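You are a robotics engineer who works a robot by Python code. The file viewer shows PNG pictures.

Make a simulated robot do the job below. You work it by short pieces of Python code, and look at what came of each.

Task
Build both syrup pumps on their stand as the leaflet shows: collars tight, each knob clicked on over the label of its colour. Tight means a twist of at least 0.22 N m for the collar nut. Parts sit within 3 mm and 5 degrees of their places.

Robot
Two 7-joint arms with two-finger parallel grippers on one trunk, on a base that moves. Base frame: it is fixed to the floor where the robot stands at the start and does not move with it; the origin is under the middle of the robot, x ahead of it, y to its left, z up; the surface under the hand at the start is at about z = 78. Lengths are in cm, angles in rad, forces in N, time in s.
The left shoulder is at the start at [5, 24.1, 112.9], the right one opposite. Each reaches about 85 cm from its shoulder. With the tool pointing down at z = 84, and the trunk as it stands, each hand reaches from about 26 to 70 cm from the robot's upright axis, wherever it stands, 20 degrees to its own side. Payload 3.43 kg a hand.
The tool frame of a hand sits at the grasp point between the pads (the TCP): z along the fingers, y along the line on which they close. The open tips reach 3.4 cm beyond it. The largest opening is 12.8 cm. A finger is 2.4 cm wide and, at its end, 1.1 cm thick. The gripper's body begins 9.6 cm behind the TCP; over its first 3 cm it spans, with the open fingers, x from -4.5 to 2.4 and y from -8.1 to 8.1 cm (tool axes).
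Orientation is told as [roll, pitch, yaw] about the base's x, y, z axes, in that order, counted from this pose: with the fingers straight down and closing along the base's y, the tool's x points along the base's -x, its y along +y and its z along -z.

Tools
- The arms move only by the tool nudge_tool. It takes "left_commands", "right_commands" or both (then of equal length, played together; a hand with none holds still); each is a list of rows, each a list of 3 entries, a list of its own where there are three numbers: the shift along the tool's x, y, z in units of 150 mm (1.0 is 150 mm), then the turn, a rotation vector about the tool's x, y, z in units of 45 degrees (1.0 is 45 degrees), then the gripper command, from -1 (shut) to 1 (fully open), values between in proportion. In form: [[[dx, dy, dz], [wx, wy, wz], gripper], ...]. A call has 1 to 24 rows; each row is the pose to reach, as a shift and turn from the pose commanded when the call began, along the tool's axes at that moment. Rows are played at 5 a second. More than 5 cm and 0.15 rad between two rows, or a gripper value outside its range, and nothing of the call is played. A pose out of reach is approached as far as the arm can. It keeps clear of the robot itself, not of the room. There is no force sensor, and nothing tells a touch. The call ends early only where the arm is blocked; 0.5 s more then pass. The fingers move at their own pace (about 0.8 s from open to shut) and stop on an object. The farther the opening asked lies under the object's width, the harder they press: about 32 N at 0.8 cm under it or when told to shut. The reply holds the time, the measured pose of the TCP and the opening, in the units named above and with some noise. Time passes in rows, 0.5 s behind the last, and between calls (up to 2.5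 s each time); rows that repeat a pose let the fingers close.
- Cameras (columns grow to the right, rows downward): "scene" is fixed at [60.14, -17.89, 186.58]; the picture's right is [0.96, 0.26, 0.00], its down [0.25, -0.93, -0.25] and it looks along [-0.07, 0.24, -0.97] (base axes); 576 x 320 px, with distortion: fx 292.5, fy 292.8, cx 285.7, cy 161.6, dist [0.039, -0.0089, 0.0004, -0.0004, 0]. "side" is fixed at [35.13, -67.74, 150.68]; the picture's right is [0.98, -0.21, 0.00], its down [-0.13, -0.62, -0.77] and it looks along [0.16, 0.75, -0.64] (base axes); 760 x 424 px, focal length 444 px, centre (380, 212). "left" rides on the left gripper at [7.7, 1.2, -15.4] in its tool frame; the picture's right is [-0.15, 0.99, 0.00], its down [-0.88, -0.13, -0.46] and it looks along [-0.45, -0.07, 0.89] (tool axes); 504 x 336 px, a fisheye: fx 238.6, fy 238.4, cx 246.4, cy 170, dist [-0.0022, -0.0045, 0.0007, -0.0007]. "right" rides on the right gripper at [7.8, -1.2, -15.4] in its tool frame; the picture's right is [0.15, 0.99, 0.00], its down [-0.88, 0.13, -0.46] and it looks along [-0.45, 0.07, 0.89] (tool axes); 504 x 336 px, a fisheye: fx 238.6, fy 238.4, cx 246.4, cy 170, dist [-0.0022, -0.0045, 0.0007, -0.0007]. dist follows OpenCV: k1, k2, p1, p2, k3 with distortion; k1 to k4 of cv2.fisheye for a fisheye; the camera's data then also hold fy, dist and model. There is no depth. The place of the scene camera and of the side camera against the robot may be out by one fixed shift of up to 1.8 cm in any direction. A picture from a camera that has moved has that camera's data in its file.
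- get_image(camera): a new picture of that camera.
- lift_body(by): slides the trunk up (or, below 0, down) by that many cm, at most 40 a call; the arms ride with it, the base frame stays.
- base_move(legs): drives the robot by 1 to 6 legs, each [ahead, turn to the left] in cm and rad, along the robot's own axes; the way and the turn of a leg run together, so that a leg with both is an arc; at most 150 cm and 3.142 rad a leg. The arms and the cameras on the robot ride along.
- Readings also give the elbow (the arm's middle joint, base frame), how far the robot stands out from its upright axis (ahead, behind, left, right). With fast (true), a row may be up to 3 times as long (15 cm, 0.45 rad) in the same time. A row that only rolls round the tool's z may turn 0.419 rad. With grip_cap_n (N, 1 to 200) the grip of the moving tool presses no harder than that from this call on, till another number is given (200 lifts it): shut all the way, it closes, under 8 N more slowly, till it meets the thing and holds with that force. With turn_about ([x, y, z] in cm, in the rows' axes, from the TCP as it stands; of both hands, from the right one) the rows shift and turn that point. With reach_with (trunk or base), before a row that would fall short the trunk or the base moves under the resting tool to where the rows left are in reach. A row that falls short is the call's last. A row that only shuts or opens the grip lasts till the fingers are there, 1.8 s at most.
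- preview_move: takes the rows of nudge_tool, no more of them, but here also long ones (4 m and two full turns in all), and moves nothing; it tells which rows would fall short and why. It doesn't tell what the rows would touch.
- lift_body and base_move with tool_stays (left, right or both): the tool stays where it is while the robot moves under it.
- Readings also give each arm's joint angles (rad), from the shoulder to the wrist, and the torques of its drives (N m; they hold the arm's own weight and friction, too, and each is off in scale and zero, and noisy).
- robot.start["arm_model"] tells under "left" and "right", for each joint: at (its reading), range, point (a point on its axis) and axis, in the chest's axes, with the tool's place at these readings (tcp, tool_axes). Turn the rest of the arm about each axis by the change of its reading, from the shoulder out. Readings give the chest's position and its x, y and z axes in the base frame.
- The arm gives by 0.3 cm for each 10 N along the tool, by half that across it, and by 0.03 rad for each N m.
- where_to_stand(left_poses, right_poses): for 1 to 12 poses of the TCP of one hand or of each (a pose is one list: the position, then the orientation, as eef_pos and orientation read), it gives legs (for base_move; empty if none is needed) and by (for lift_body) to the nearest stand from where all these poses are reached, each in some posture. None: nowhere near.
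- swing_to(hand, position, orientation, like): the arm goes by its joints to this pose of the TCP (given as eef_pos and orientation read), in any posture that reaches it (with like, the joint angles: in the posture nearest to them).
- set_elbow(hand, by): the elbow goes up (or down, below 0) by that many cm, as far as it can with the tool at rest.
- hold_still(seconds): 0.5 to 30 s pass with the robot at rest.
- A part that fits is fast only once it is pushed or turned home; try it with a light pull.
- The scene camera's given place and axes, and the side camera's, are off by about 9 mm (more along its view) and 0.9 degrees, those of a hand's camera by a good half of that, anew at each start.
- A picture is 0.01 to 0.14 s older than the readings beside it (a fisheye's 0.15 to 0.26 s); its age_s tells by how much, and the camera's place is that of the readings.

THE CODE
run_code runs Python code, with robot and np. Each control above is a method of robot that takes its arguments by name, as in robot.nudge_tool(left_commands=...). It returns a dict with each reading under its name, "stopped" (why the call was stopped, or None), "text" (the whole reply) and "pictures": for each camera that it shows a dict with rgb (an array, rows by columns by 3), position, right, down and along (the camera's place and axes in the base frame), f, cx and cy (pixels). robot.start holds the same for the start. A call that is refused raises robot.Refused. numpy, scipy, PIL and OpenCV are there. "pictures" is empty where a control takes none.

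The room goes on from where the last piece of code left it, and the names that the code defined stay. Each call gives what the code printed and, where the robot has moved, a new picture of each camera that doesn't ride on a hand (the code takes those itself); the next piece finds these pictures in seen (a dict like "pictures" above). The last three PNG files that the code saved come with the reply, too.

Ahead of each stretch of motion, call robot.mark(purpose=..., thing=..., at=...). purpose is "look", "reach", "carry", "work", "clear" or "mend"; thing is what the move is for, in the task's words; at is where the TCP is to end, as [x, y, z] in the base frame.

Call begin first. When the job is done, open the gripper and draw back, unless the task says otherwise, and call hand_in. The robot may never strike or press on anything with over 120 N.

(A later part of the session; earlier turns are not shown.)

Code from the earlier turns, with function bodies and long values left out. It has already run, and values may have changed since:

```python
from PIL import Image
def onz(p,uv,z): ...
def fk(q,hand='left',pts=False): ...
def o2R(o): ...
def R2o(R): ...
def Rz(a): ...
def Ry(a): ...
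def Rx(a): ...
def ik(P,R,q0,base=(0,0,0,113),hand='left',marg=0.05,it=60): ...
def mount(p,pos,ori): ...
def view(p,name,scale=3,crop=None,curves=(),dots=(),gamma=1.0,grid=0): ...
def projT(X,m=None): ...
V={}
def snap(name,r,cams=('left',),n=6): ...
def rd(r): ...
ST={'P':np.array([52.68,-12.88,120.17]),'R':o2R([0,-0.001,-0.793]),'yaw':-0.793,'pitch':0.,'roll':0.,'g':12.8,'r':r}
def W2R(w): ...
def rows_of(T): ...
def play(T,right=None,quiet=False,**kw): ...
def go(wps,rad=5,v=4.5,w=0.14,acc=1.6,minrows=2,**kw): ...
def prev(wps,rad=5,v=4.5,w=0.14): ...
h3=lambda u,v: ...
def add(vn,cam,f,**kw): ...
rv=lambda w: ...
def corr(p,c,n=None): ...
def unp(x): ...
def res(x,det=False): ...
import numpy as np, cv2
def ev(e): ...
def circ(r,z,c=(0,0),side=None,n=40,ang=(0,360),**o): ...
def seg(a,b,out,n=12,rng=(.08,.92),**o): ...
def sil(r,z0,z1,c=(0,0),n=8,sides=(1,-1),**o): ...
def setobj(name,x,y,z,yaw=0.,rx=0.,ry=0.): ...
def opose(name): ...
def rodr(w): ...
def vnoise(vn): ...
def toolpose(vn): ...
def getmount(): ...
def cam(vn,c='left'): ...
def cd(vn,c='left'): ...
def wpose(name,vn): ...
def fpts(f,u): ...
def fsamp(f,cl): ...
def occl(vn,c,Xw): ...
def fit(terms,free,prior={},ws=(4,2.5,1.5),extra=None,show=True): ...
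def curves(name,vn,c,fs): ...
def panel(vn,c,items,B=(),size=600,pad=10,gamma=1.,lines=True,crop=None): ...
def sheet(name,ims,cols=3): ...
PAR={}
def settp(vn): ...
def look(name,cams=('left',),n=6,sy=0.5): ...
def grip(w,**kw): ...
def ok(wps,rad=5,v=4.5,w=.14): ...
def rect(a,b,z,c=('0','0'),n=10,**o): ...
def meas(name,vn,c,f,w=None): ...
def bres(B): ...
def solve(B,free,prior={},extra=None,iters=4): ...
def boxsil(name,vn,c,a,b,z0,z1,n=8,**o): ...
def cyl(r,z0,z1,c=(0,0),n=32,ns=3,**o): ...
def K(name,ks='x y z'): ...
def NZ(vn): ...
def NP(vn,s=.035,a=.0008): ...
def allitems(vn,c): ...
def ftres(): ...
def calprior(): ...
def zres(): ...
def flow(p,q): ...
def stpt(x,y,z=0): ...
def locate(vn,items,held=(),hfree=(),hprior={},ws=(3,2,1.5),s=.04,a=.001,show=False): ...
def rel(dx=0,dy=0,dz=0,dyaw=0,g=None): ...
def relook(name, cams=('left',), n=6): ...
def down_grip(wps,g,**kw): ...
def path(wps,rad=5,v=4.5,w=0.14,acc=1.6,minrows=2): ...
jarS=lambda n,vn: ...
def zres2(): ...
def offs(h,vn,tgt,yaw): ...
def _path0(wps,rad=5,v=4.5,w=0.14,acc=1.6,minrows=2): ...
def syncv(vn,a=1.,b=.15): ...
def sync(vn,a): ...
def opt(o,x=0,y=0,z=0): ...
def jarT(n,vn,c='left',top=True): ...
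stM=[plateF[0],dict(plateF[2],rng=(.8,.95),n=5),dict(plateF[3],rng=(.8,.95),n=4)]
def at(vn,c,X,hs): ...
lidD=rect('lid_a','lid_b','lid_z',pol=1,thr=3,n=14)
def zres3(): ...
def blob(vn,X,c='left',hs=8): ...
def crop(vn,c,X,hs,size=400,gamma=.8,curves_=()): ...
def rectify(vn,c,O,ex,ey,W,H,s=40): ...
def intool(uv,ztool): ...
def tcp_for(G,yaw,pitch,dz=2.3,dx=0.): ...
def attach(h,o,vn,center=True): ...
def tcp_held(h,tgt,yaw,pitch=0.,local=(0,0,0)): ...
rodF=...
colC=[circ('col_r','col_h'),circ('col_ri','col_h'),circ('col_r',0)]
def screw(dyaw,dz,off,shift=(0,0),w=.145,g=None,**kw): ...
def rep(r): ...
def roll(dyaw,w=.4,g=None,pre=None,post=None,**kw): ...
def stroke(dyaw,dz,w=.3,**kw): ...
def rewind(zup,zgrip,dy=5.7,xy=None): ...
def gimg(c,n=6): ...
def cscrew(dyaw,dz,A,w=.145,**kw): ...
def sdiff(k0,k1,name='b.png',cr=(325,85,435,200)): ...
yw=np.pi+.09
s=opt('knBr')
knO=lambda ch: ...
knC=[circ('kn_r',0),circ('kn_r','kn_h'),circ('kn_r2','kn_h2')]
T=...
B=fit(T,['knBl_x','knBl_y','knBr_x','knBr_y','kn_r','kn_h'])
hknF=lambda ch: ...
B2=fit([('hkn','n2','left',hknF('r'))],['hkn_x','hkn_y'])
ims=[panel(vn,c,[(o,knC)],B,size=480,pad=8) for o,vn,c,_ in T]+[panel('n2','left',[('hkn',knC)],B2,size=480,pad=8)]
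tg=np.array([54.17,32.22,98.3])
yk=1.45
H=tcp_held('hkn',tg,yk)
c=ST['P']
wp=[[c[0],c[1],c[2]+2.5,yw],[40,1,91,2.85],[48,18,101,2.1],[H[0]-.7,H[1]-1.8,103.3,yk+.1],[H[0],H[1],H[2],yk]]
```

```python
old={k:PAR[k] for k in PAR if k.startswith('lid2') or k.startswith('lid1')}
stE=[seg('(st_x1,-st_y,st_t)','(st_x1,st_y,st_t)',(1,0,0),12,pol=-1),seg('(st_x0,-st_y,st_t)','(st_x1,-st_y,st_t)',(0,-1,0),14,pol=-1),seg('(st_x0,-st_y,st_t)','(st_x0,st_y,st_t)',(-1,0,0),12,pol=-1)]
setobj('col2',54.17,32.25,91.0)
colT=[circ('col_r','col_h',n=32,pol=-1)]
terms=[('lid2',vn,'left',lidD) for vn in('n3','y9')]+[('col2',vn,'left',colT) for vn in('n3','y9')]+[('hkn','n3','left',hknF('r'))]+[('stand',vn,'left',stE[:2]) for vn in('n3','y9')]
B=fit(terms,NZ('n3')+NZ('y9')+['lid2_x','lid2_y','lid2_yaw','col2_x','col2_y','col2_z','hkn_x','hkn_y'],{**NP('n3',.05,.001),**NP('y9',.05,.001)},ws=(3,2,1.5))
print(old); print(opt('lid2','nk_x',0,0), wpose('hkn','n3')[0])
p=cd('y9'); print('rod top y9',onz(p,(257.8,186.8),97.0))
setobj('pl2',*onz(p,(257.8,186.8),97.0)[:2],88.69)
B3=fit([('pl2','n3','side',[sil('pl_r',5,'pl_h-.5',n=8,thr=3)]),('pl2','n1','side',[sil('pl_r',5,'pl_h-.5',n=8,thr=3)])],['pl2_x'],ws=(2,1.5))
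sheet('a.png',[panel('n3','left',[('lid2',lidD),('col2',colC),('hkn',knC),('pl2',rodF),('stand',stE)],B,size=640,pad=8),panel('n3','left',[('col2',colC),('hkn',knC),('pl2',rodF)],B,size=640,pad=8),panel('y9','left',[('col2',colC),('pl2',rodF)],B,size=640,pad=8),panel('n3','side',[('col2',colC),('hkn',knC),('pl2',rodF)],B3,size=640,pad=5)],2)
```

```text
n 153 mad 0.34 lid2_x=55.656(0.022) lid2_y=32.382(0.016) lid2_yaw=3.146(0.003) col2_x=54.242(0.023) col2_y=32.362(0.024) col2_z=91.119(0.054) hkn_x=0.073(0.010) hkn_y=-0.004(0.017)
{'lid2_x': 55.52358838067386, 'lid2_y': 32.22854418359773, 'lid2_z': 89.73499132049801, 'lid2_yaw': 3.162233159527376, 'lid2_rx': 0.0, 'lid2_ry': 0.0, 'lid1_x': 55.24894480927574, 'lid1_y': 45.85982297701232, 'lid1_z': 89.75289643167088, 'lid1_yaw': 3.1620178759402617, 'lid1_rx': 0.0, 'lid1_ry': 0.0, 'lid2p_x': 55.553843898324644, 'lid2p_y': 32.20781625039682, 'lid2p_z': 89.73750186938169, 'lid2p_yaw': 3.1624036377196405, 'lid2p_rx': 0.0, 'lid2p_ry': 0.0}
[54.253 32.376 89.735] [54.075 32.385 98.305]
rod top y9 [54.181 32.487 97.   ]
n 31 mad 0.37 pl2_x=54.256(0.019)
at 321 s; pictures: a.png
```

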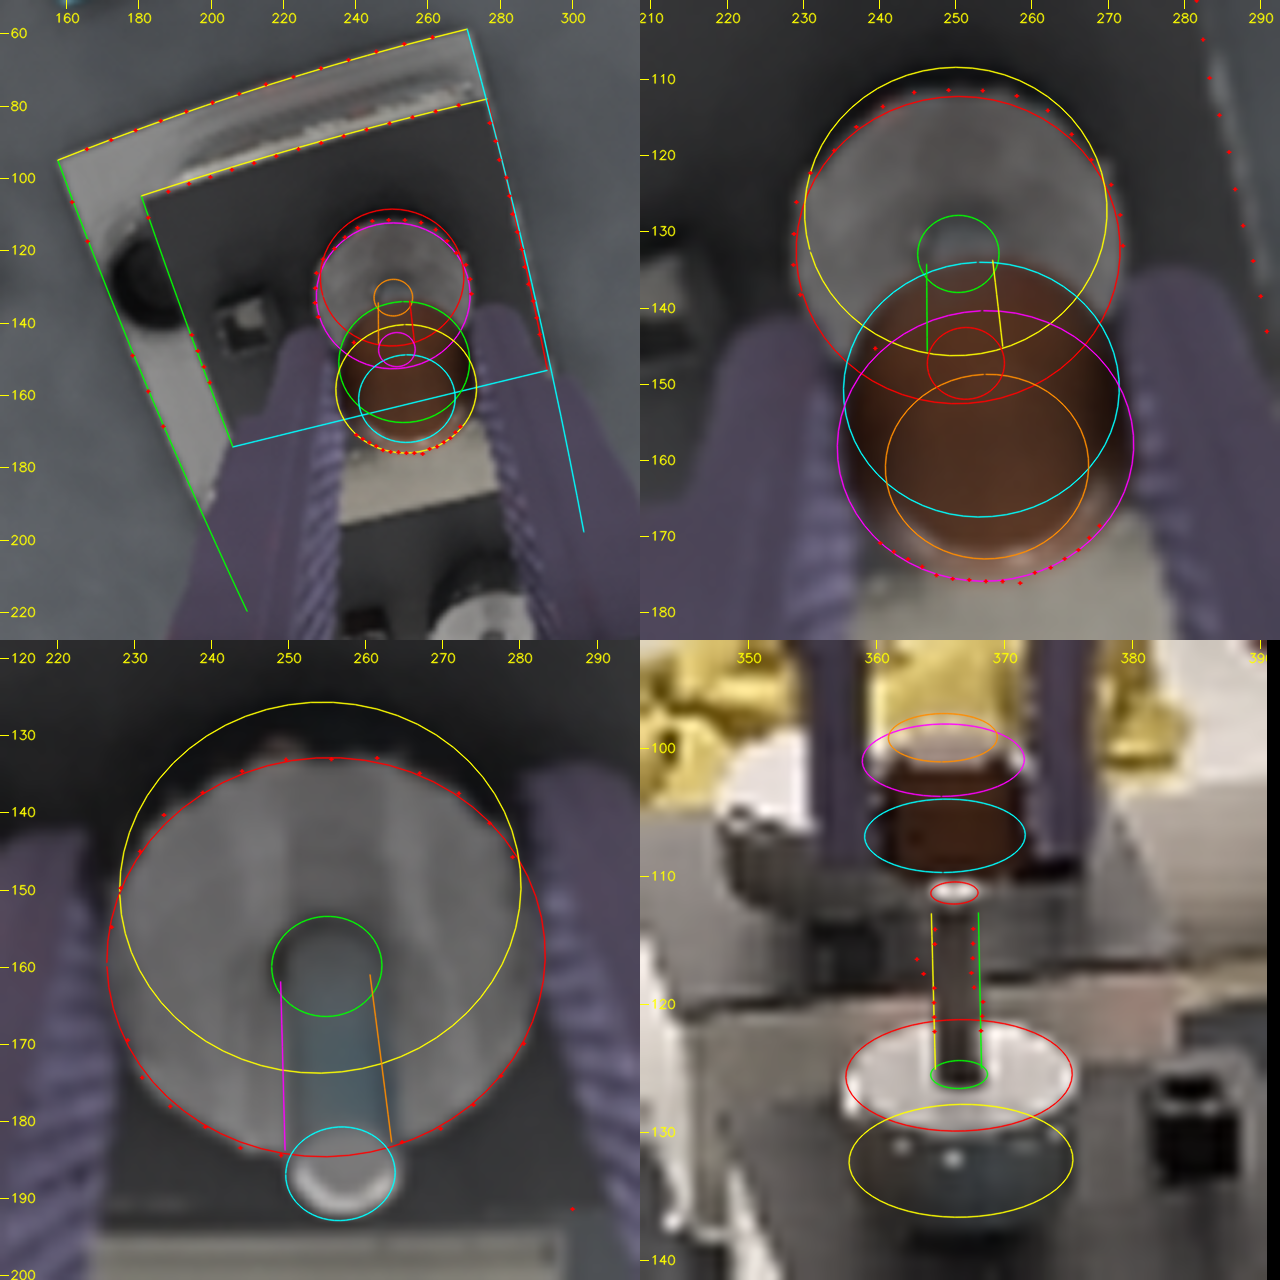

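```python
r=go([rel(.11,.04,-.9),rel(.11,.04,-1.8)],rad=.3,v=.8)
look('n4',('left','side'),sy=0)
def knview(vn,ch,name='a.png',col='col2',lid='lid2',pl='pl2'):
    B=locate(vn,[(lid,lidD)],[('hkn',hknF(ch))],['hkn_x','hkn_y'])
    print('knob',wpose('hkn',vn)[0].round(3))
    sheet(name,[panel(vn,'left',[('hkn',knC)],B,size=600,pad=20),crop(vn,'side',opt(pl,0,0,7.5),22,600),crop(vn,'left',wpose('hkn',vn)[0],40,600)],3)
knview('n4','r')
```

```text
rows 6 cmd [ 54.306  32.216 100.144   1.45    0.      0.      0.   ] dev [0.01 0.11 0.09] [-0.005  0.002  0.004]
t 322.8 stopped None pos [54.32, 32.33, 100.23] ori [0.001, 0.005, 1.454] grip 3.09 
 q [1.368, 2.25, -1.447, 1.897, -1.457, 1.496, -1.243] tq [-1.63, 3.71, 6.53, 0.87, -0.13, -0.07, -0.02] elb [26.41, 43.63, 125.64] chest [-0.06, 0.02, 121.86] base [0.15, 0.01, -0.796]
n4 pose [ 54.29  32.37 100.2 ] [0.001 0.005 1.454] dev [-0.01  0.15  0.05] [-0.004  0.001  0.004]
locate n4 n 50 mad 0.27 noise [ 0.013  0.035 -0.038  0.     0.    -0.001] {'hkn_x': 0.086, 'hkn_y': 0.01}
knob [54.301 32.471 96.515]
at 323 s; pictures: scene, side, a.png
```

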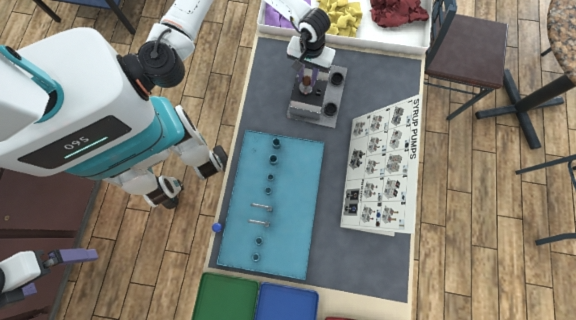

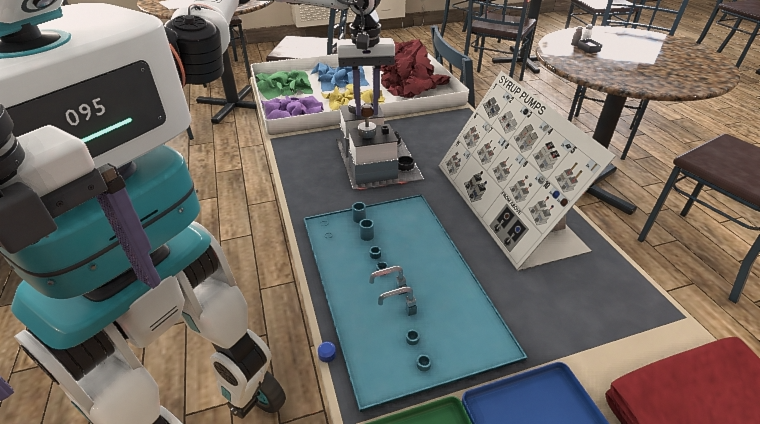

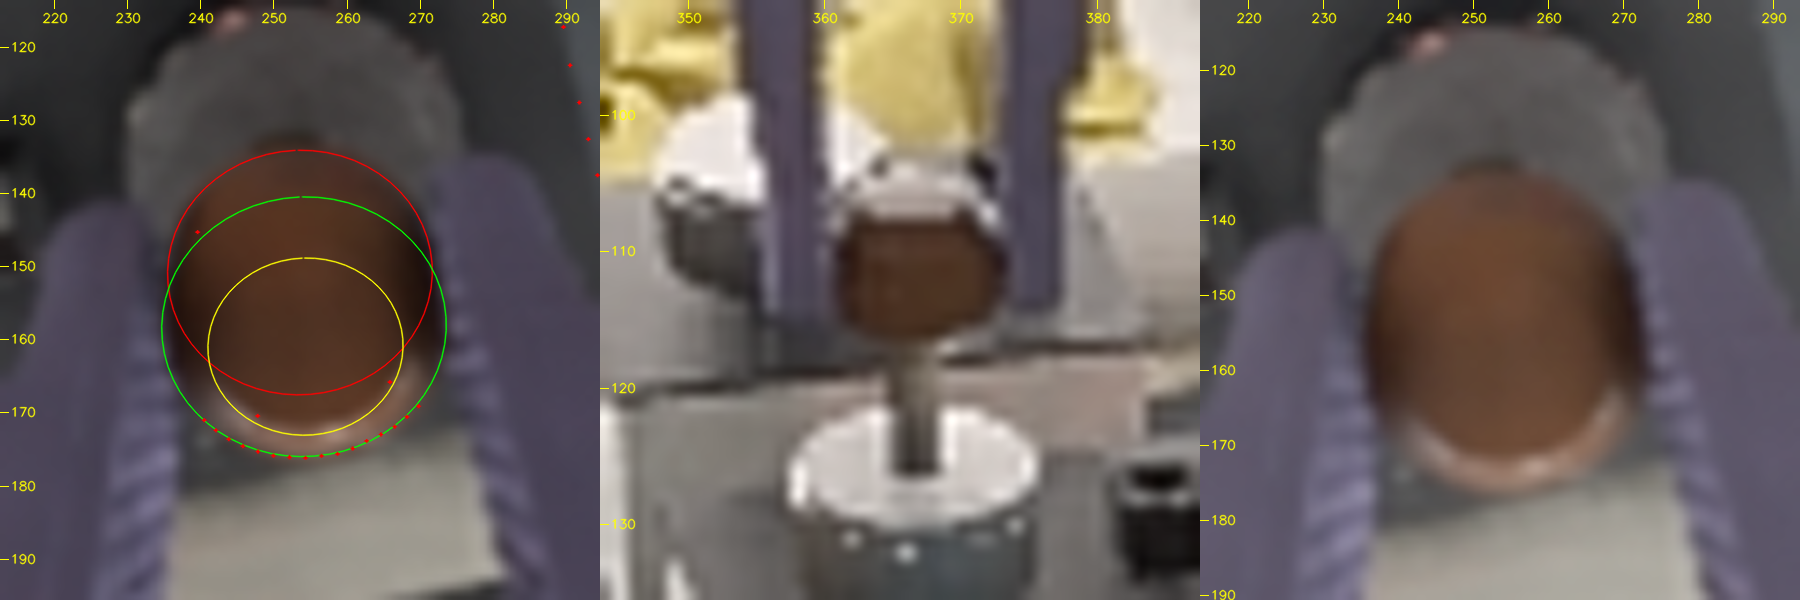

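```python
robot.mark(purpose='work',thing='brown knob: press it on until it clicks',at=[54.28,32.3,99.2])
r=go([rel(-.03,-.03,-.9)],v=.4)
look('n5',('left','side'),sy=0)
knview('n5','r')
```

```text
rows 6 cmd [54.276 32.186 99.244  1.45   0.     0.     0.   ] dev [-0.02 -0.01  0.81] [-0.005 -0.003  0.005]
t 324.0 stopped None pos [54.26, 32.18, 100.05] ori [-0.004, 0.005, 1.455] grip 3.09 
 q [1.367, 2.251, -1.459, 1.904, -1.461, 1.48, -1.239] tq [-3.6, 2.14, 0.43, 1.37, -0.2, -0.32, 0.0] elb [26.41, 43.75, 125.92] chest [-0.22, 0.03, 122.02] base [0.15, 0.01, -0.796]
n5 pose [54.18 32.2  99.94] [-0.004  0.004  1.454] dev [-0.1   0.02  0.69] [-0.005 -0.003  0.004]
locate n5 n 49 mad 0.25 noise [-0.01   0.078  0.004  0.001  0.    -0.001] {'hkn_x': 0.086, 'hkn_y': 0.0}
knob [54.189 32.351 96.296]
at 324 s; pictures: scene, side, a.png
```

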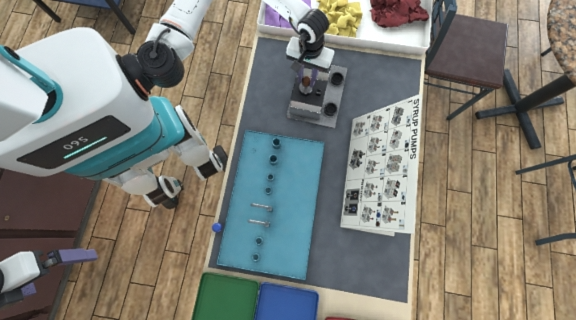

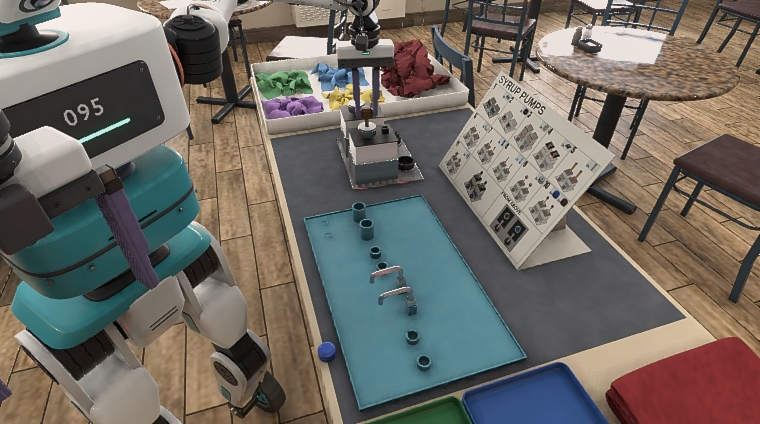

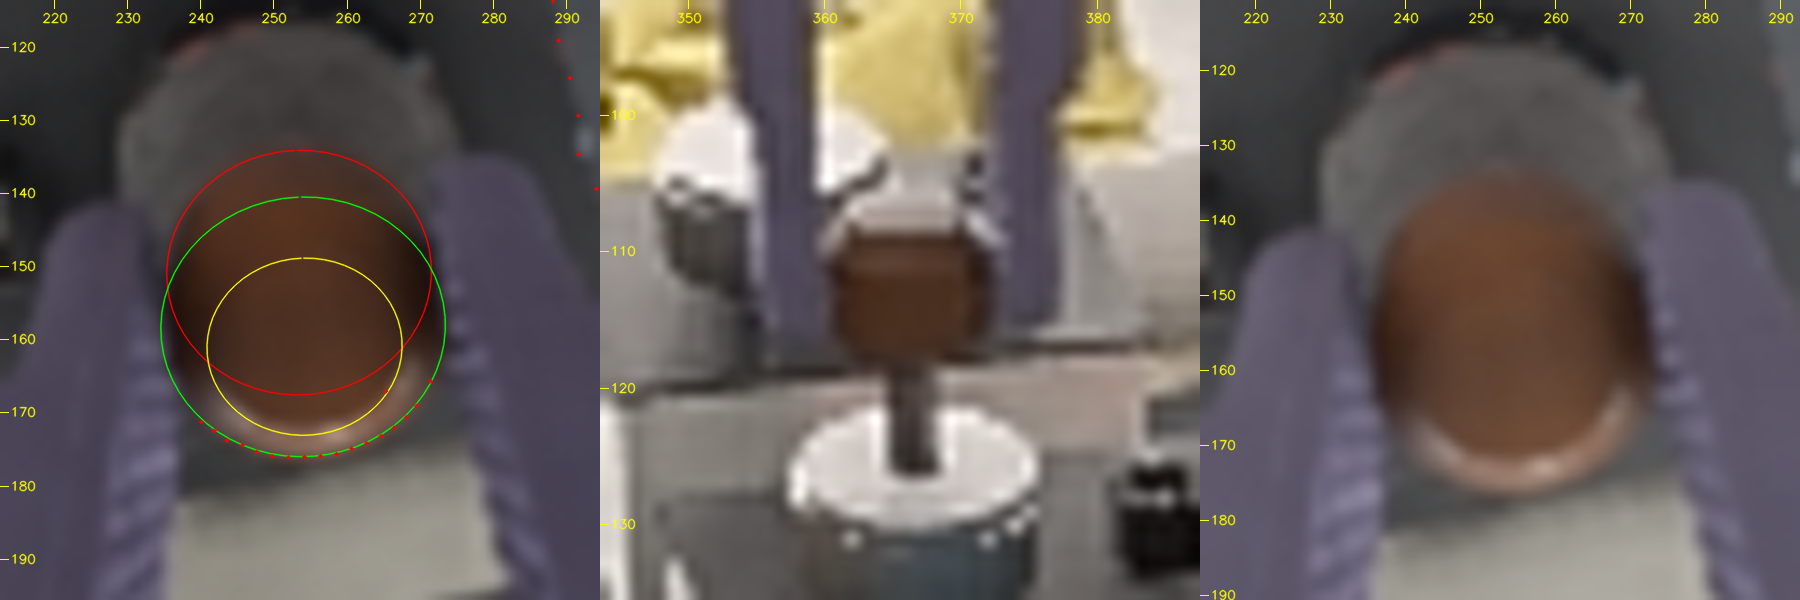

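```python
r=go([rel(0,0,-.45)],v=.25)
look('n6',('left','side'),sy=0)
knview('n6','r')
```

```text
rows 5 cmd [54.276 32.186 98.794  1.45   0.     0.     0.   ] dev [0.06 0.08 1.17] [-0.004 -0.008  0.005]
t 325.1 stopped None pos [54.34, 32.27, 99.96] ori [-0.008, 0.003, 1.455] grip 3.08 
 q [1.367, 2.251, -1.464, 1.902, -1.464, 1.471, -1.239] tq [-4.46, 0.94, -0.95, 1.26, -0.11, -0.22, -0.05] elb [26.63, 43.63, 125.71] chest [-0.27, 0.0, 122.01] base [0.15, 0.01, -0.796]
n6 pose [54.29 32.25 99.87] [-0.008  0.003  1.456] dev [0.01 0.06 1.07] [-0.004 -0.008  0.006]
locate n6 n 48 mad 0.25 noise [-0.081  0.045 -0.014  0.     0.001 -0.001] {'hkn_x': 0.161, 'hkn_y': 0.019}
knob [54.234 32.441 96.208]
at 325 s; pictures: scene, side, a.png
```

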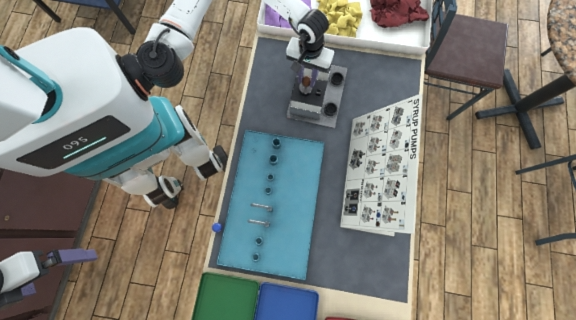

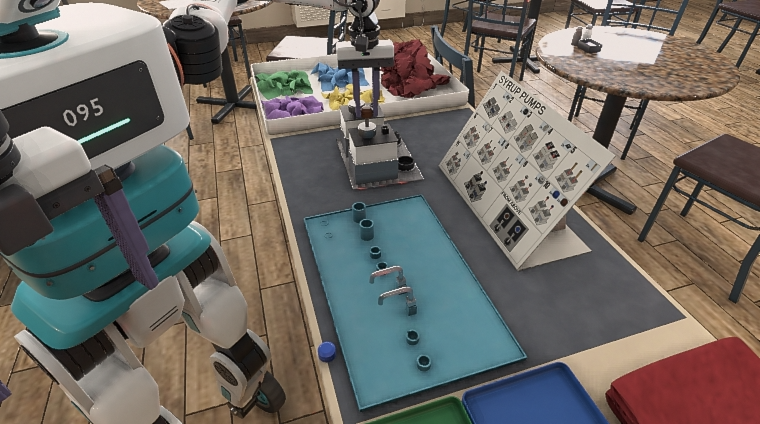

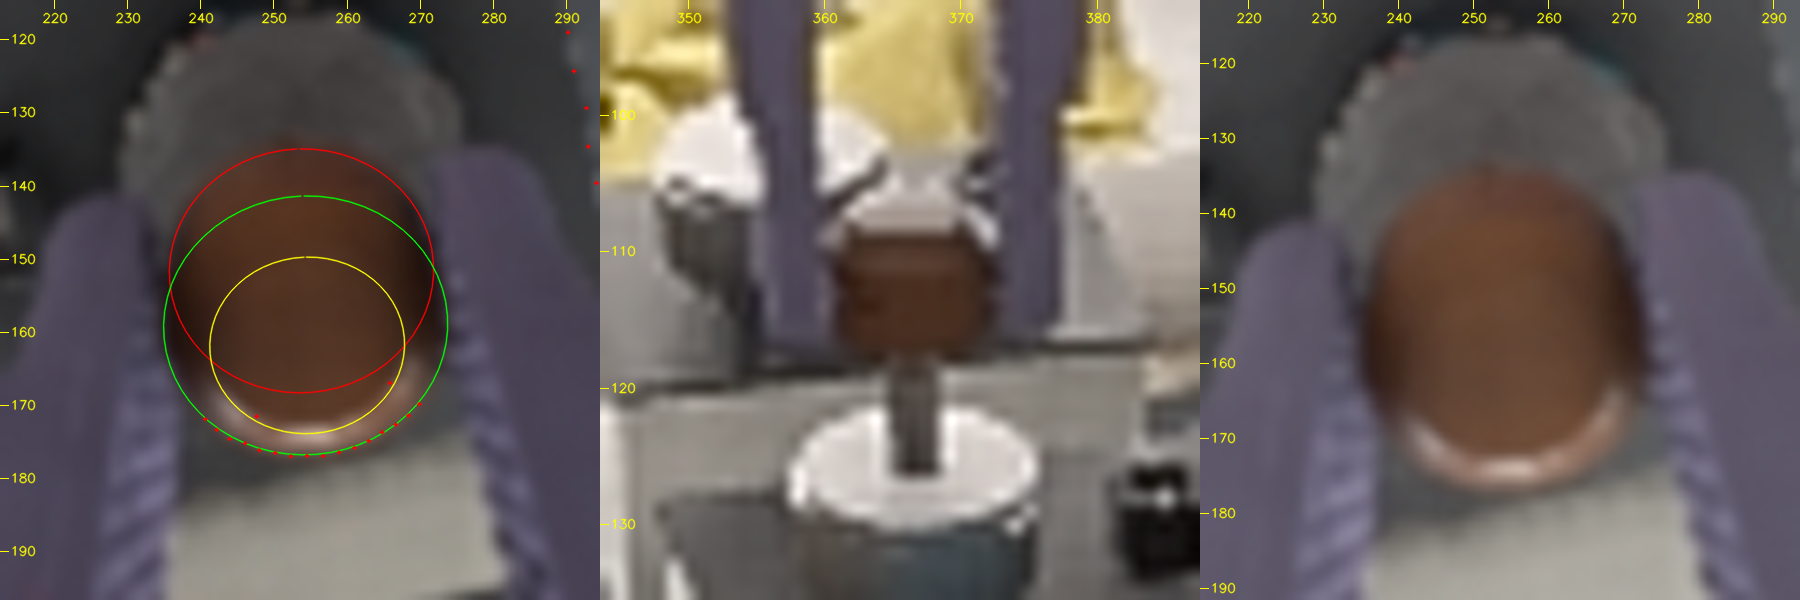

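```python
robot.mark(purpose='work',thing='brown knob: check the click with a light pull',at=[54.28,32.22,101.8])
r=go([[54.28,32.21,101.8]],v=.9)
look('n7',('left','side'),sy=0)
knview('n7','r')
sheet('b.png',[crop(k,'side',opt('pl2',0,0,7.5),22,600) for k in('n3','n7')],2)
```

```text
rows 7 cmd [ 54.28  32.21 101.8    1.45   0.     0.     0.  ] dev [-0.08  0.19  0.05] [-0.006  0.001  0.003]
t 326.7 stopped None pos [54.2, 32.4, 101.85] ori [0.0, 0.006, 1.453] grip 3.1 
 q [1.358, 2.257, -1.389, 1.895, -1.433, 1.541, -1.244] tq [-2.21, 3.23, 6.61, 0.08, 0.0, 0.09, -0.09] elb [26.52, 43.91, 125.96] chest [0.03, 0.01, 121.81] base [0.15, 0.01, -0.796]
n7 pose [ 54.21  32.39 101.83] [0.    0.006 1.454] dev [-0.07  0.18  0.03] [-0.006  0.001  0.004]
locate n7 n 47 mad 0.34 noise [ 0.014 -0.021 -0.037 -0.     0.    -0.001] {'hkn_x': 0.181, 'hkn_y': 0.033}
knob [54.21  32.531 98.15 ]
at 327 s; pictures: scene, side, a.png, b.png
```

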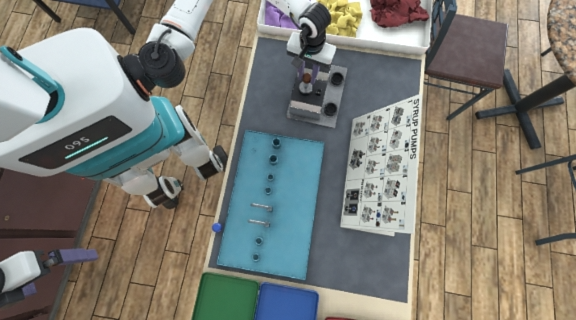

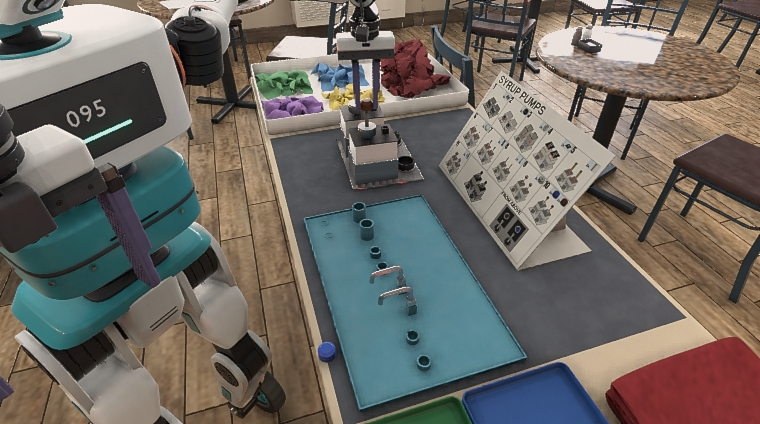

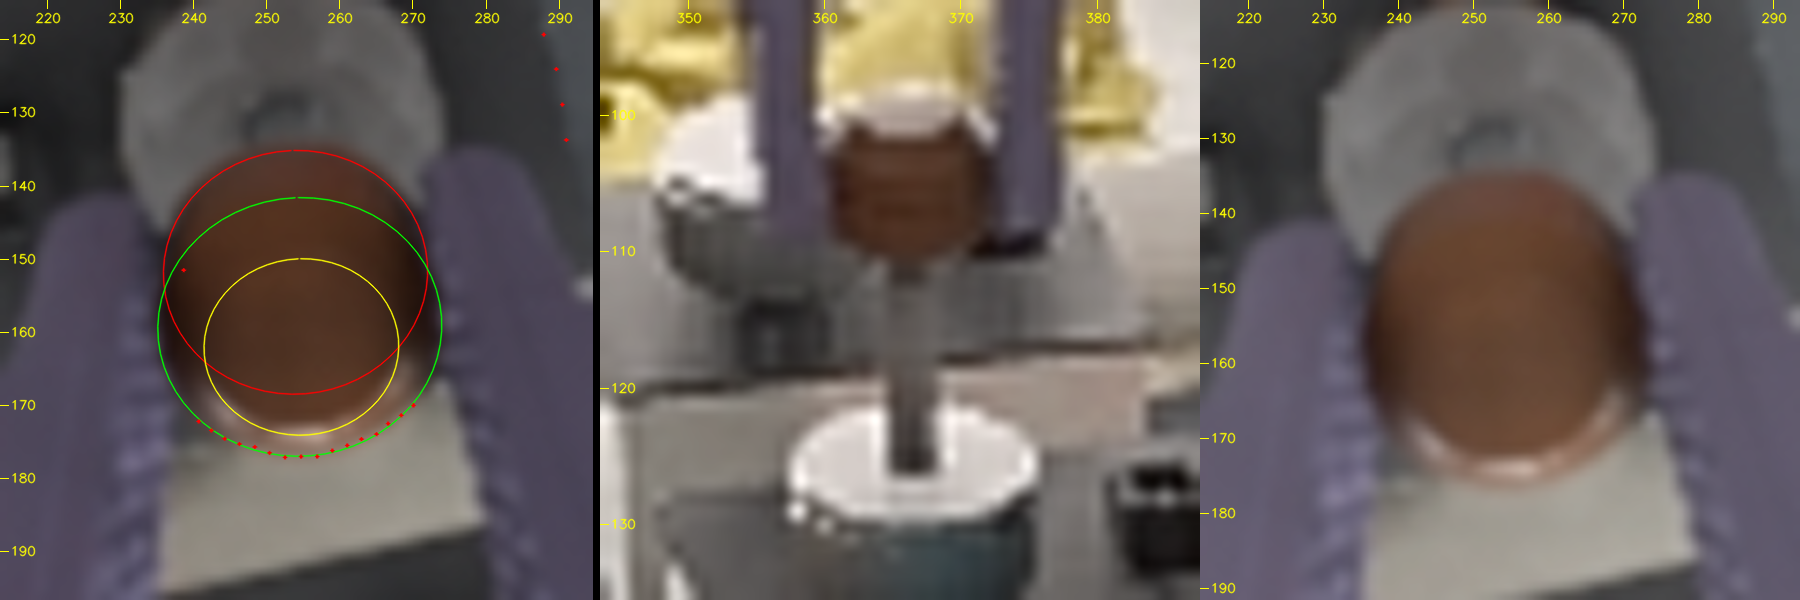

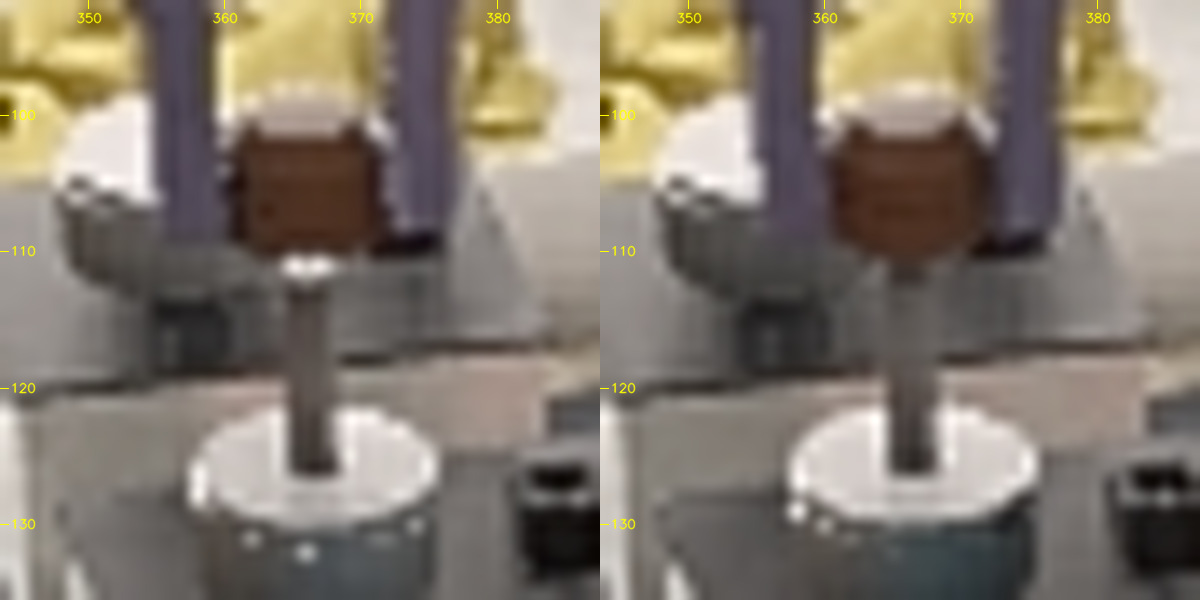

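```python
r=down_grip([[54.26,32.2,99.85]],5.0,v=1.0)
s=opt('knBl'); yw=2.95; c=ST['P']
wp=[[c[0],c[1]-.3,101.5,yk,0,5.0],[53.3,28.5,103.3,yk+.1],[47.5,14,99,2.0],[39.5,-11,90.5,2.7],[s[0]+.4,s[1]+.8,85.6,yw-.03],[s[0],s[1],83.8,yw]]
if ok(wp,3):
    print(path(wp,3).round(2))
    robot.mark(purpose='reach',thing='blue knob',at=[s[0],s[1],81.7])
    r=go(wp,3)
    look('o1',('left','side','scene'))
    B=fit([('knBl','o1','left',knO('b'))],['knBl_x','knBl_y'])
    Image.fromarray(panel('o1','left',[('knBl',knC)],B,size=700,pad=40)).save('a.png')
    view(V['o1']['left'],'c.png',scale=2.5,gamma=.8)
    view(V['o1']['side'],'b.png',8,(325,85,435,160))
```

```text
rows 6 cmd [54.26 32.2  99.85  1.45  0.    5.    0.  ] dev [0.01 0.18 0.03] [-0.006  0.003  0.003]
t 328.2 stopped None pos [54.27, 32.38, 99.88] ori [0.002, 0.006, 1.453] grip 5.0 
 q [1.356, 2.251, -1.447, 1.902, -1.452, 1.485, -1.239] tq [-1.89, 2.89, 6.34, 0.6, 0.0, 0.05, -0.08] elb [26.28, 43.86, 126.0] chest [0.02, 0.01, 121.81] base [0.15, 0.01, -0.796]
17 rows: every row is in reach
[[ 54.14  31.53 101.4    1.46   0.     5.     0.  ]
 [ 53.28  28.61 102.85   1.55   0.     5.     0.  ]
 [ 51.7   24.5  102.11   1.67   0.     5.     0.  ]
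 [ 50.1   20.49 100.92   1.8    0.     5.     0.  ]
 [ 48.49  16.47  99.73   1.92   0.     5.     0.  ]
 [ 47.01  12.43  98.46   2.04   0.     5.     0.  ]
 [ 45.7    8.37  97.09   2.16   0.     5.     0.  ]
 [ 44.4    4.31  95.7    2.27   0.     5.     0.  ]
 [ 43.1    0.24  94.32   2.39   0.     5.     0.  ]
 [ 41.8   -3.82  92.94   2.5    0.     5.     0.  ]
 [ 40.5   -7.89  91.56   2.61   0.     5.     0.  ]
 [ 39.2  -11.89  90.01   2.72   0.     5.     0.  ]
 [ 37.91 -15.76  88.15   2.81   0.     5.     0.  ]
 [ 36.74 -19.26  86.38   2.88   0.     5.     0.  ]
 [ 36.1  -21.03  84.96   2.93   0.     5.     0.  ]
 [ 35.85 -21.6   84.06   2.95   0.     5.     0.  ]
 [ 35.8  -21.71  83.8    2.95   0.     5.     0.  ]]
rows 17 cmd [ 35.795 -21.712  83.8     2.95    0.      5.      0.   ] dev [-0.16  0.08  0.21] [ 0.007 -0.001  0.004]
t 331.9 stopped None pos [35.64, -21.63, 84.01] ori [-0.007, 0.0, 2.954] grip 5.0 
 q [1.105, 0.536, -1.47, 1.813, -1.991, 1.534, 1.871] tq [12.75, 1.34, 6.03, 3.62, -0.15, -0.02, -0.02] elb [48.28, 5.36, 109.69] chest [0.07, 0.12, 121.8] base [0.15, 0.01, -0.796]
o1 pose [ 35.69 -21.69  84.  ] [-0.005  0.001  2.954] dev [-0.1   0.02  0.2 ] [ 0.005 -0.002  0.004]
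n 42 mad 0.10 knBl_x=35.722(0.007) knBl_y=-21.791(0.007)
at 332 s; pictures: scene, side, a.png, c.png, b.png
```

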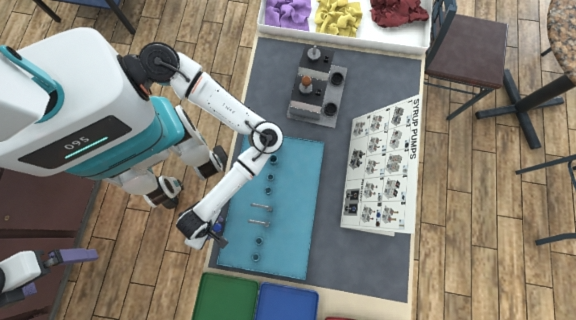

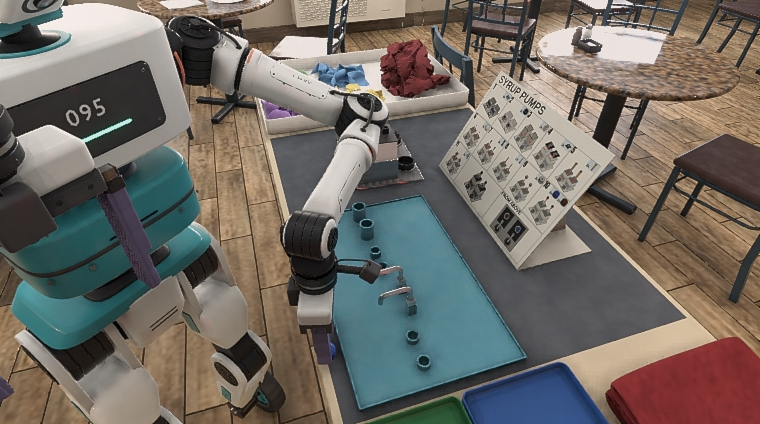

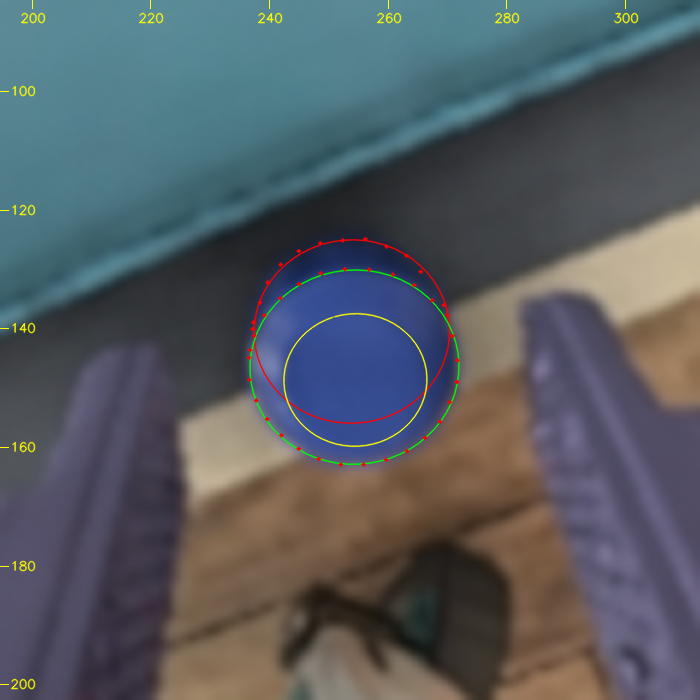

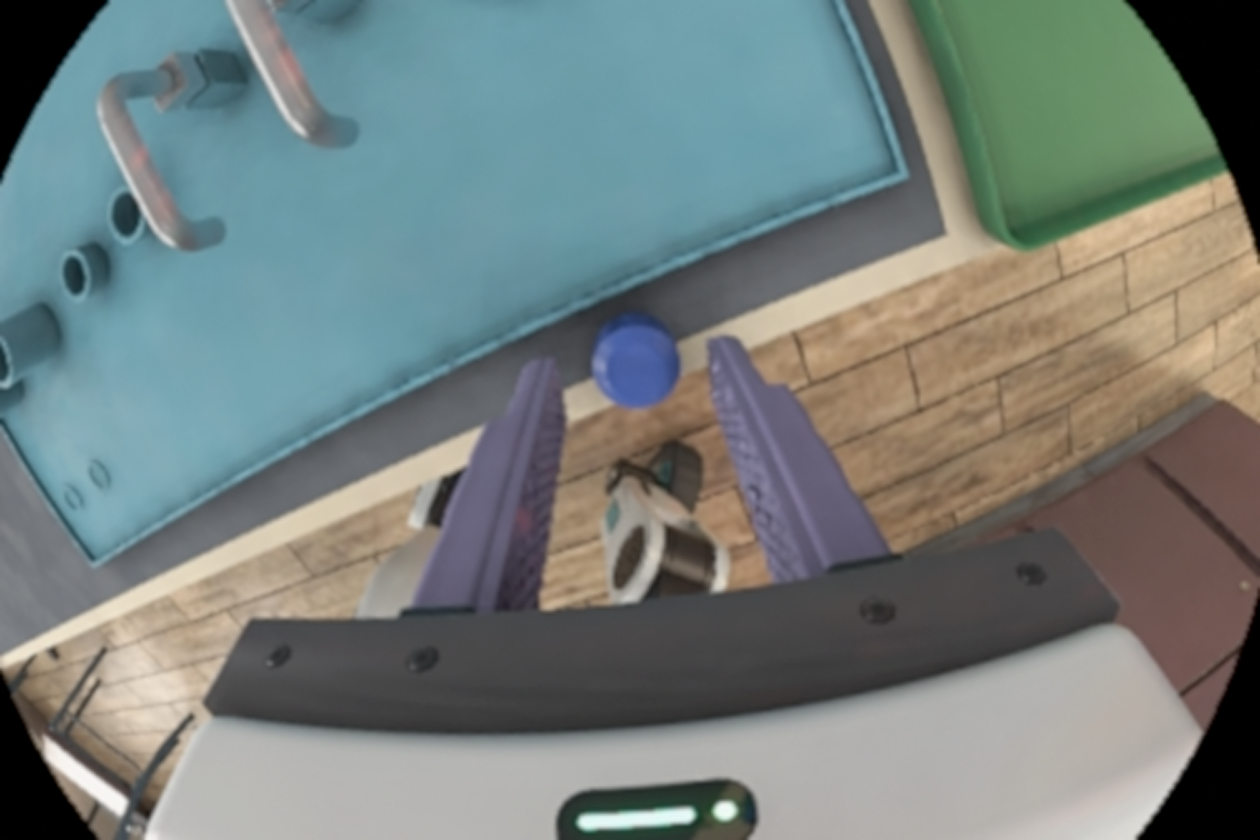

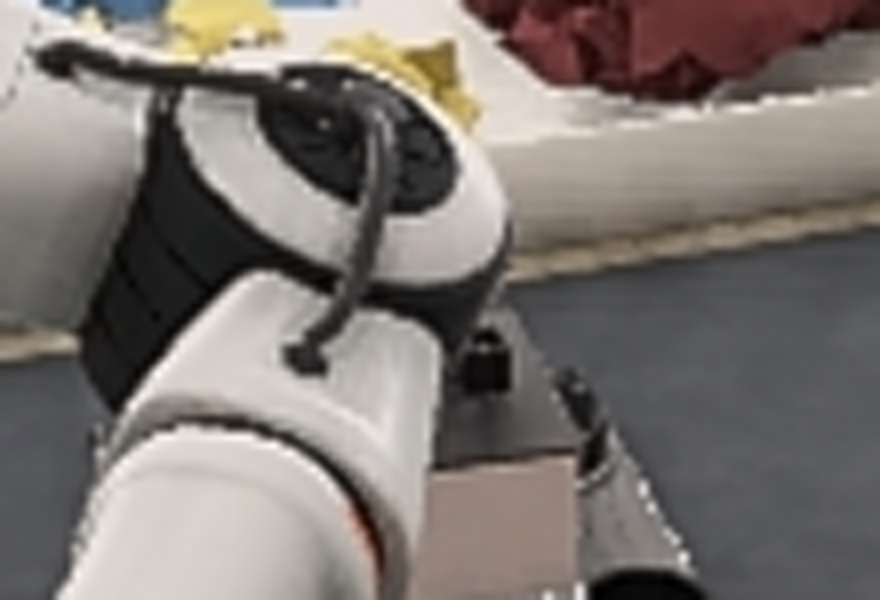

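```python
s=opt('knBl')
r=down_grip([[s[0]+.03,s[1],81.66,yw,0,5.0]],0,v=1.2,grip_cap_n=200)
look('o2',('left',))
attach('hkn','knBl','o2')
B2=fit([('hkn','o2','left',knO('b')[1:2]+hknF('b'))],['hkn_x','hkn_y'])
setobj('col1',53.9,45.95,91.1)
l2={k:PAR[k] for k in PAR if k.startswith('lid2_')}
for k in l2: PAR[k]=old[k]
vs=['y3','y4','y5']
terms=[(o,vn,'left',f) for vn in vs for o,f in[('lid2',lidD),('lid1',lidD),('col1',colT)]]
pri={}; fr=[]
for vn in vs: pri.update(NP(vn,.06,.001)); fr+=NZ(vn)
B=fit(terms,fr+['lid1_x','lid1_y','lid1_yaw','col1_x','col1_y','col1_z'],pri,ws=(3,2,1.5))
PAR.update(l2)
print(opt('lid1','nk_x',0,0))
setobj('pl1',PAR['col1_x'],PAR['col1_y'],88.7)
T=[('pl1',vn,'left',[circ('pl_r','pl_h',side='far',n=24,pol=-1,thr=3),sil('pl_r',6.5,'pl_h-.2',n=4,thr=3)]) for vn in vs]
B3=fit(T,['pl1_x','pl1_y'],ws=(3,2,1.5))
sheet('a.png',[panel('o2','left',[('hkn',knC)],B2,size=500,pad=10)]+[panel(vn,'left',[('col1',colC),('pl1',rodF)],B3,size=500,pad=8) for vn in vs]+[panel('y1','side',[('col1',colC),('pl1',rodF)],(),size=500,pad=8),panel('y7','left',[('col1',colC),('pl1',rodF)],(),size=500,pad=8)],3)
```

```text
rows 6 cmd [ 35.752 -21.791  81.66    2.95    0.      0.      0.   ] dev [ 0.08  0.06 -0.04] [-0.001  0.005  0.001]
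t 334.0 stopped None pos [35.83, -21.73, 81.62] ori [0.002, -0.005, 2.951] grip 3.04 
 q [1.066, 0.532, -1.489, 1.775, -2.028, 1.482, 1.848] tq [12.77, 1.24, 6.03, 3.46, -0.08, -0.04, -0.12] elb [47.66, 6.08, 108.76] chest [0.07, 0.13, 121.8] base [0.15, 0.01, -0.796]
o2 pose [ 35.77 -21.76  81.61] [ 0.003 -0.005  2.951] dev [ 0.02  0.04 -0.05] [-0.002  0.005  0.001]
attach [ 0.022  0.034 -3.51 ] [-0.003  0.005  0.   ]
n 39 mad 0.30 hkn_x=-0.019(0.006) hkn_y=0.033(0.010)
n 334 mad 0.19 lid1_x=55.322(0.011) lid1_y=46.047(0.009) lid1_yaw=3.140(0.002) col1_x=53.880(0.014) col1_y=46.033(0.015) col1_z=91.202(0.037)
[53.919 46.05  89.753]
n 56 mad 0.23 pl1_x=53.905(0.006) pl1_y=46.099(0.007)
at 334 s; pictures: scene, side, a.png
```

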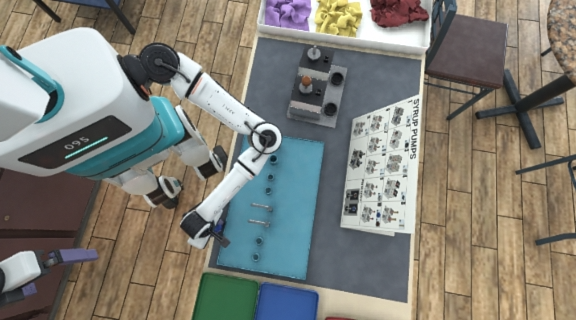

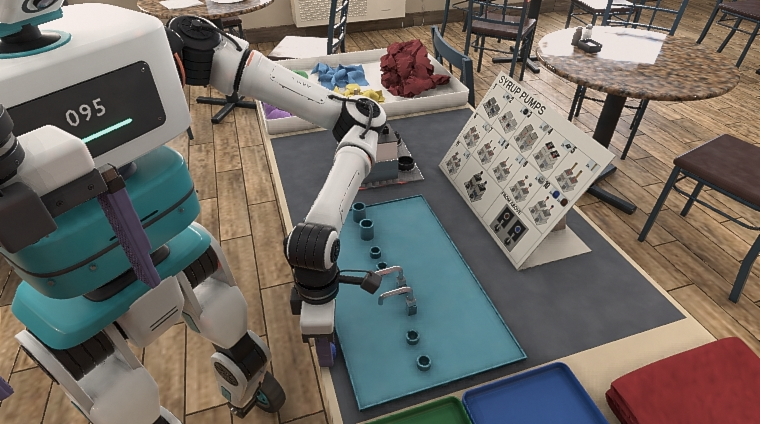

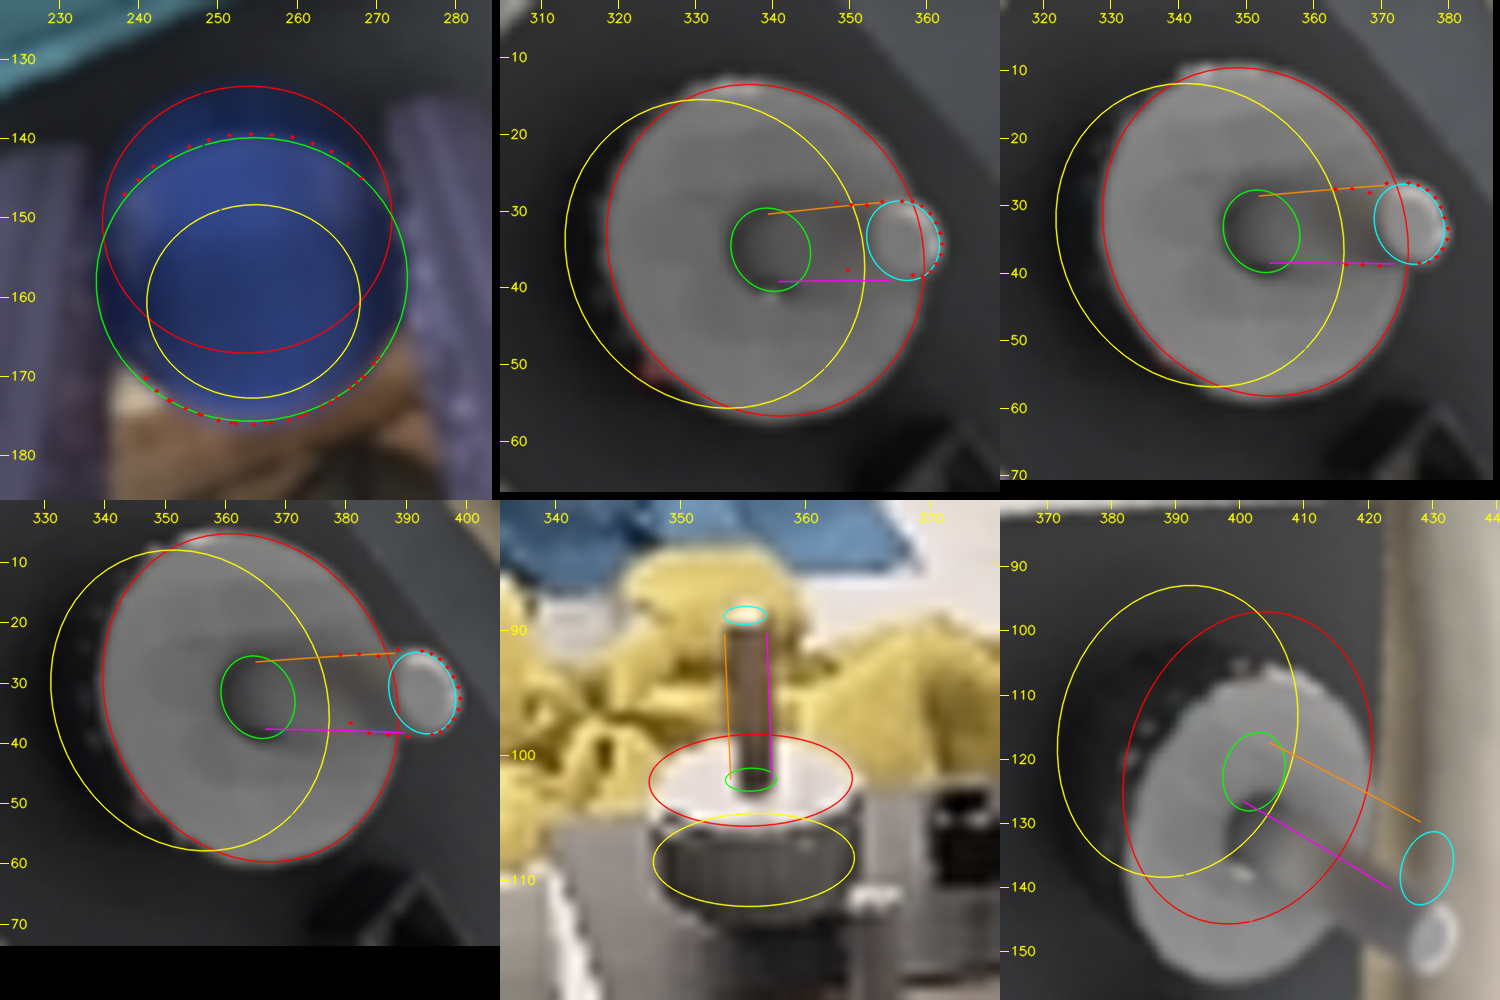

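```python
tg=np.array([53.89,46.05,98.3])
H=tcp_held('hkn',tg,yk); c=ST['P']
wp=[[c[0],c[1],c[2]+2.5,yw],[39.5,-11,91,2.7],[47,14,101,2.1],[49.8,32,104,1.7],[H[0]-.8,H[1]-2.2,103.3,yk+.05],[H[0],H[1],H[2],yk]]
if ok(wp,3):
    print(path(wp,3).round(2))
    robot.mark(purpose='carry',thing='blue knob',at=[H[0],H[1],99.8])
    r=go(wp,3)
    look('o3',('left','side'),sy=0)
    terms=[('lid1','o3','left',lidD),('col1','o3','left',colT),('hkn','o3','left',knO('b')[1:2]+hknF('b'))]
    B=fit(terms,NZ('o3')+['hkn_x','hkn_y'],NP('o3',.06,.001),ws=(3,2,1.5))
    print('knob',wpose('hkn','o3')[0].round(3),'rod',opt('pl1',0,0,'pl_h'))
    sheet('a.png',[panel('o3','left',[('lid1',lidD),('col1',colC),('hkn',knC)],B,size=640,pad=8),panel('o3','left',[('col1',colC),('hkn',knC),('pl1',rodF)],B,size=640,pad=8),panel('o3','side',[('col1',colC),('hkn',knC),('pl1',rodF)],(),size=640,pad=5),crop('o3','side',opt('pl1',0,0,5),30,640)],2)
```

```text
21 rows: every row is in reach
[[ 35.83 -21.57  83.26   2.95   0.     0.     0.  ]
 [ 36.56 -19.46  85.61   2.9    0.     0.     0.  ]
 [ 37.77 -15.99  87.82   2.82   0.     0.     0.  ]
 [ 38.97 -12.51  90.01   2.73   0.     0.     0.  ]
 [ 40.15  -8.83  91.86   2.65   0.     0.     0.  ]
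 [ 41.3   -5.    93.4    2.56   0.     0.     0.  ]
 [ 42.45  -1.17  94.93   2.46   0.     0.     0.  ]
 [ 43.6    2.67  96.47   2.37   0.     0.     0.  ]
 [ 44.75   6.5   98.     2.28   0.     0.     0.  ]
 [ 45.9   10.34  99.53   2.19   0.     0.     0.  ]
 [ 46.95  14.25 100.91   2.1    0.     0.     0.  ]
 [ 47.68  18.39 101.73   2.     0.     0.     0.  ]
 [ 48.33  22.57 102.43   1.91   0.     0.     0.  ]
 [ 48.98  26.75 103.13   1.82   0.     0.     0.  ]
 [ 49.67  30.93 103.76   1.73   0.     0.     0.  ]
 [ 50.67  35.1  103.82   1.65   0.     0.     0.  ]
 [ 51.82  39.22 103.57   1.58   0.     0.     0.  ]
 [ 52.89  42.95 103.21   1.51   0.     0.     0.  ]
 [ 53.54  44.99 102.48   1.47   0.     0.     0.  ]
 [ 53.84  45.84 101.96   1.46   0.     0.     0.  ]
 [ 53.93  46.06 101.81   1.45   0.     0.     0.  ]]
rows 21 cmd [ 53.925  46.065 101.81    1.45    0.      0.      0.   ] dev [ 0.2   0.12 -0.05] [-0.002  0.     0.002]
t 338.7 stopped None pos [54.13, 46.18, 101.76] ori [0.0, 0.002, 1.452] grip 3.04 
 q [1.443, 2.321, -1.466, 1.517, -1.484, 1.59, -1.695] tq [-4.78, 2.95, 6.34, 0.69, -0.05, -0.05, -0.09] elb [24.36, 44.1, 124.71] chest [-0.07, 0.05, 122.0] base [0.15, 0.01, -0.796]
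o3 pose [ 54.05  46.19 101.7 ] [0.002 0.001 1.452] dev [ 0.12  0.13 -0.11] [-0.001  0.002  0.002]
n 80 mad 0.14 hkn_x=0.014(0.007) hkn_y=0.052(0.011)
knob [53.946 46.276 98.153] rod [53.905 46.099 97.012]
at 339 s; pictures: scene, side, a.png
```

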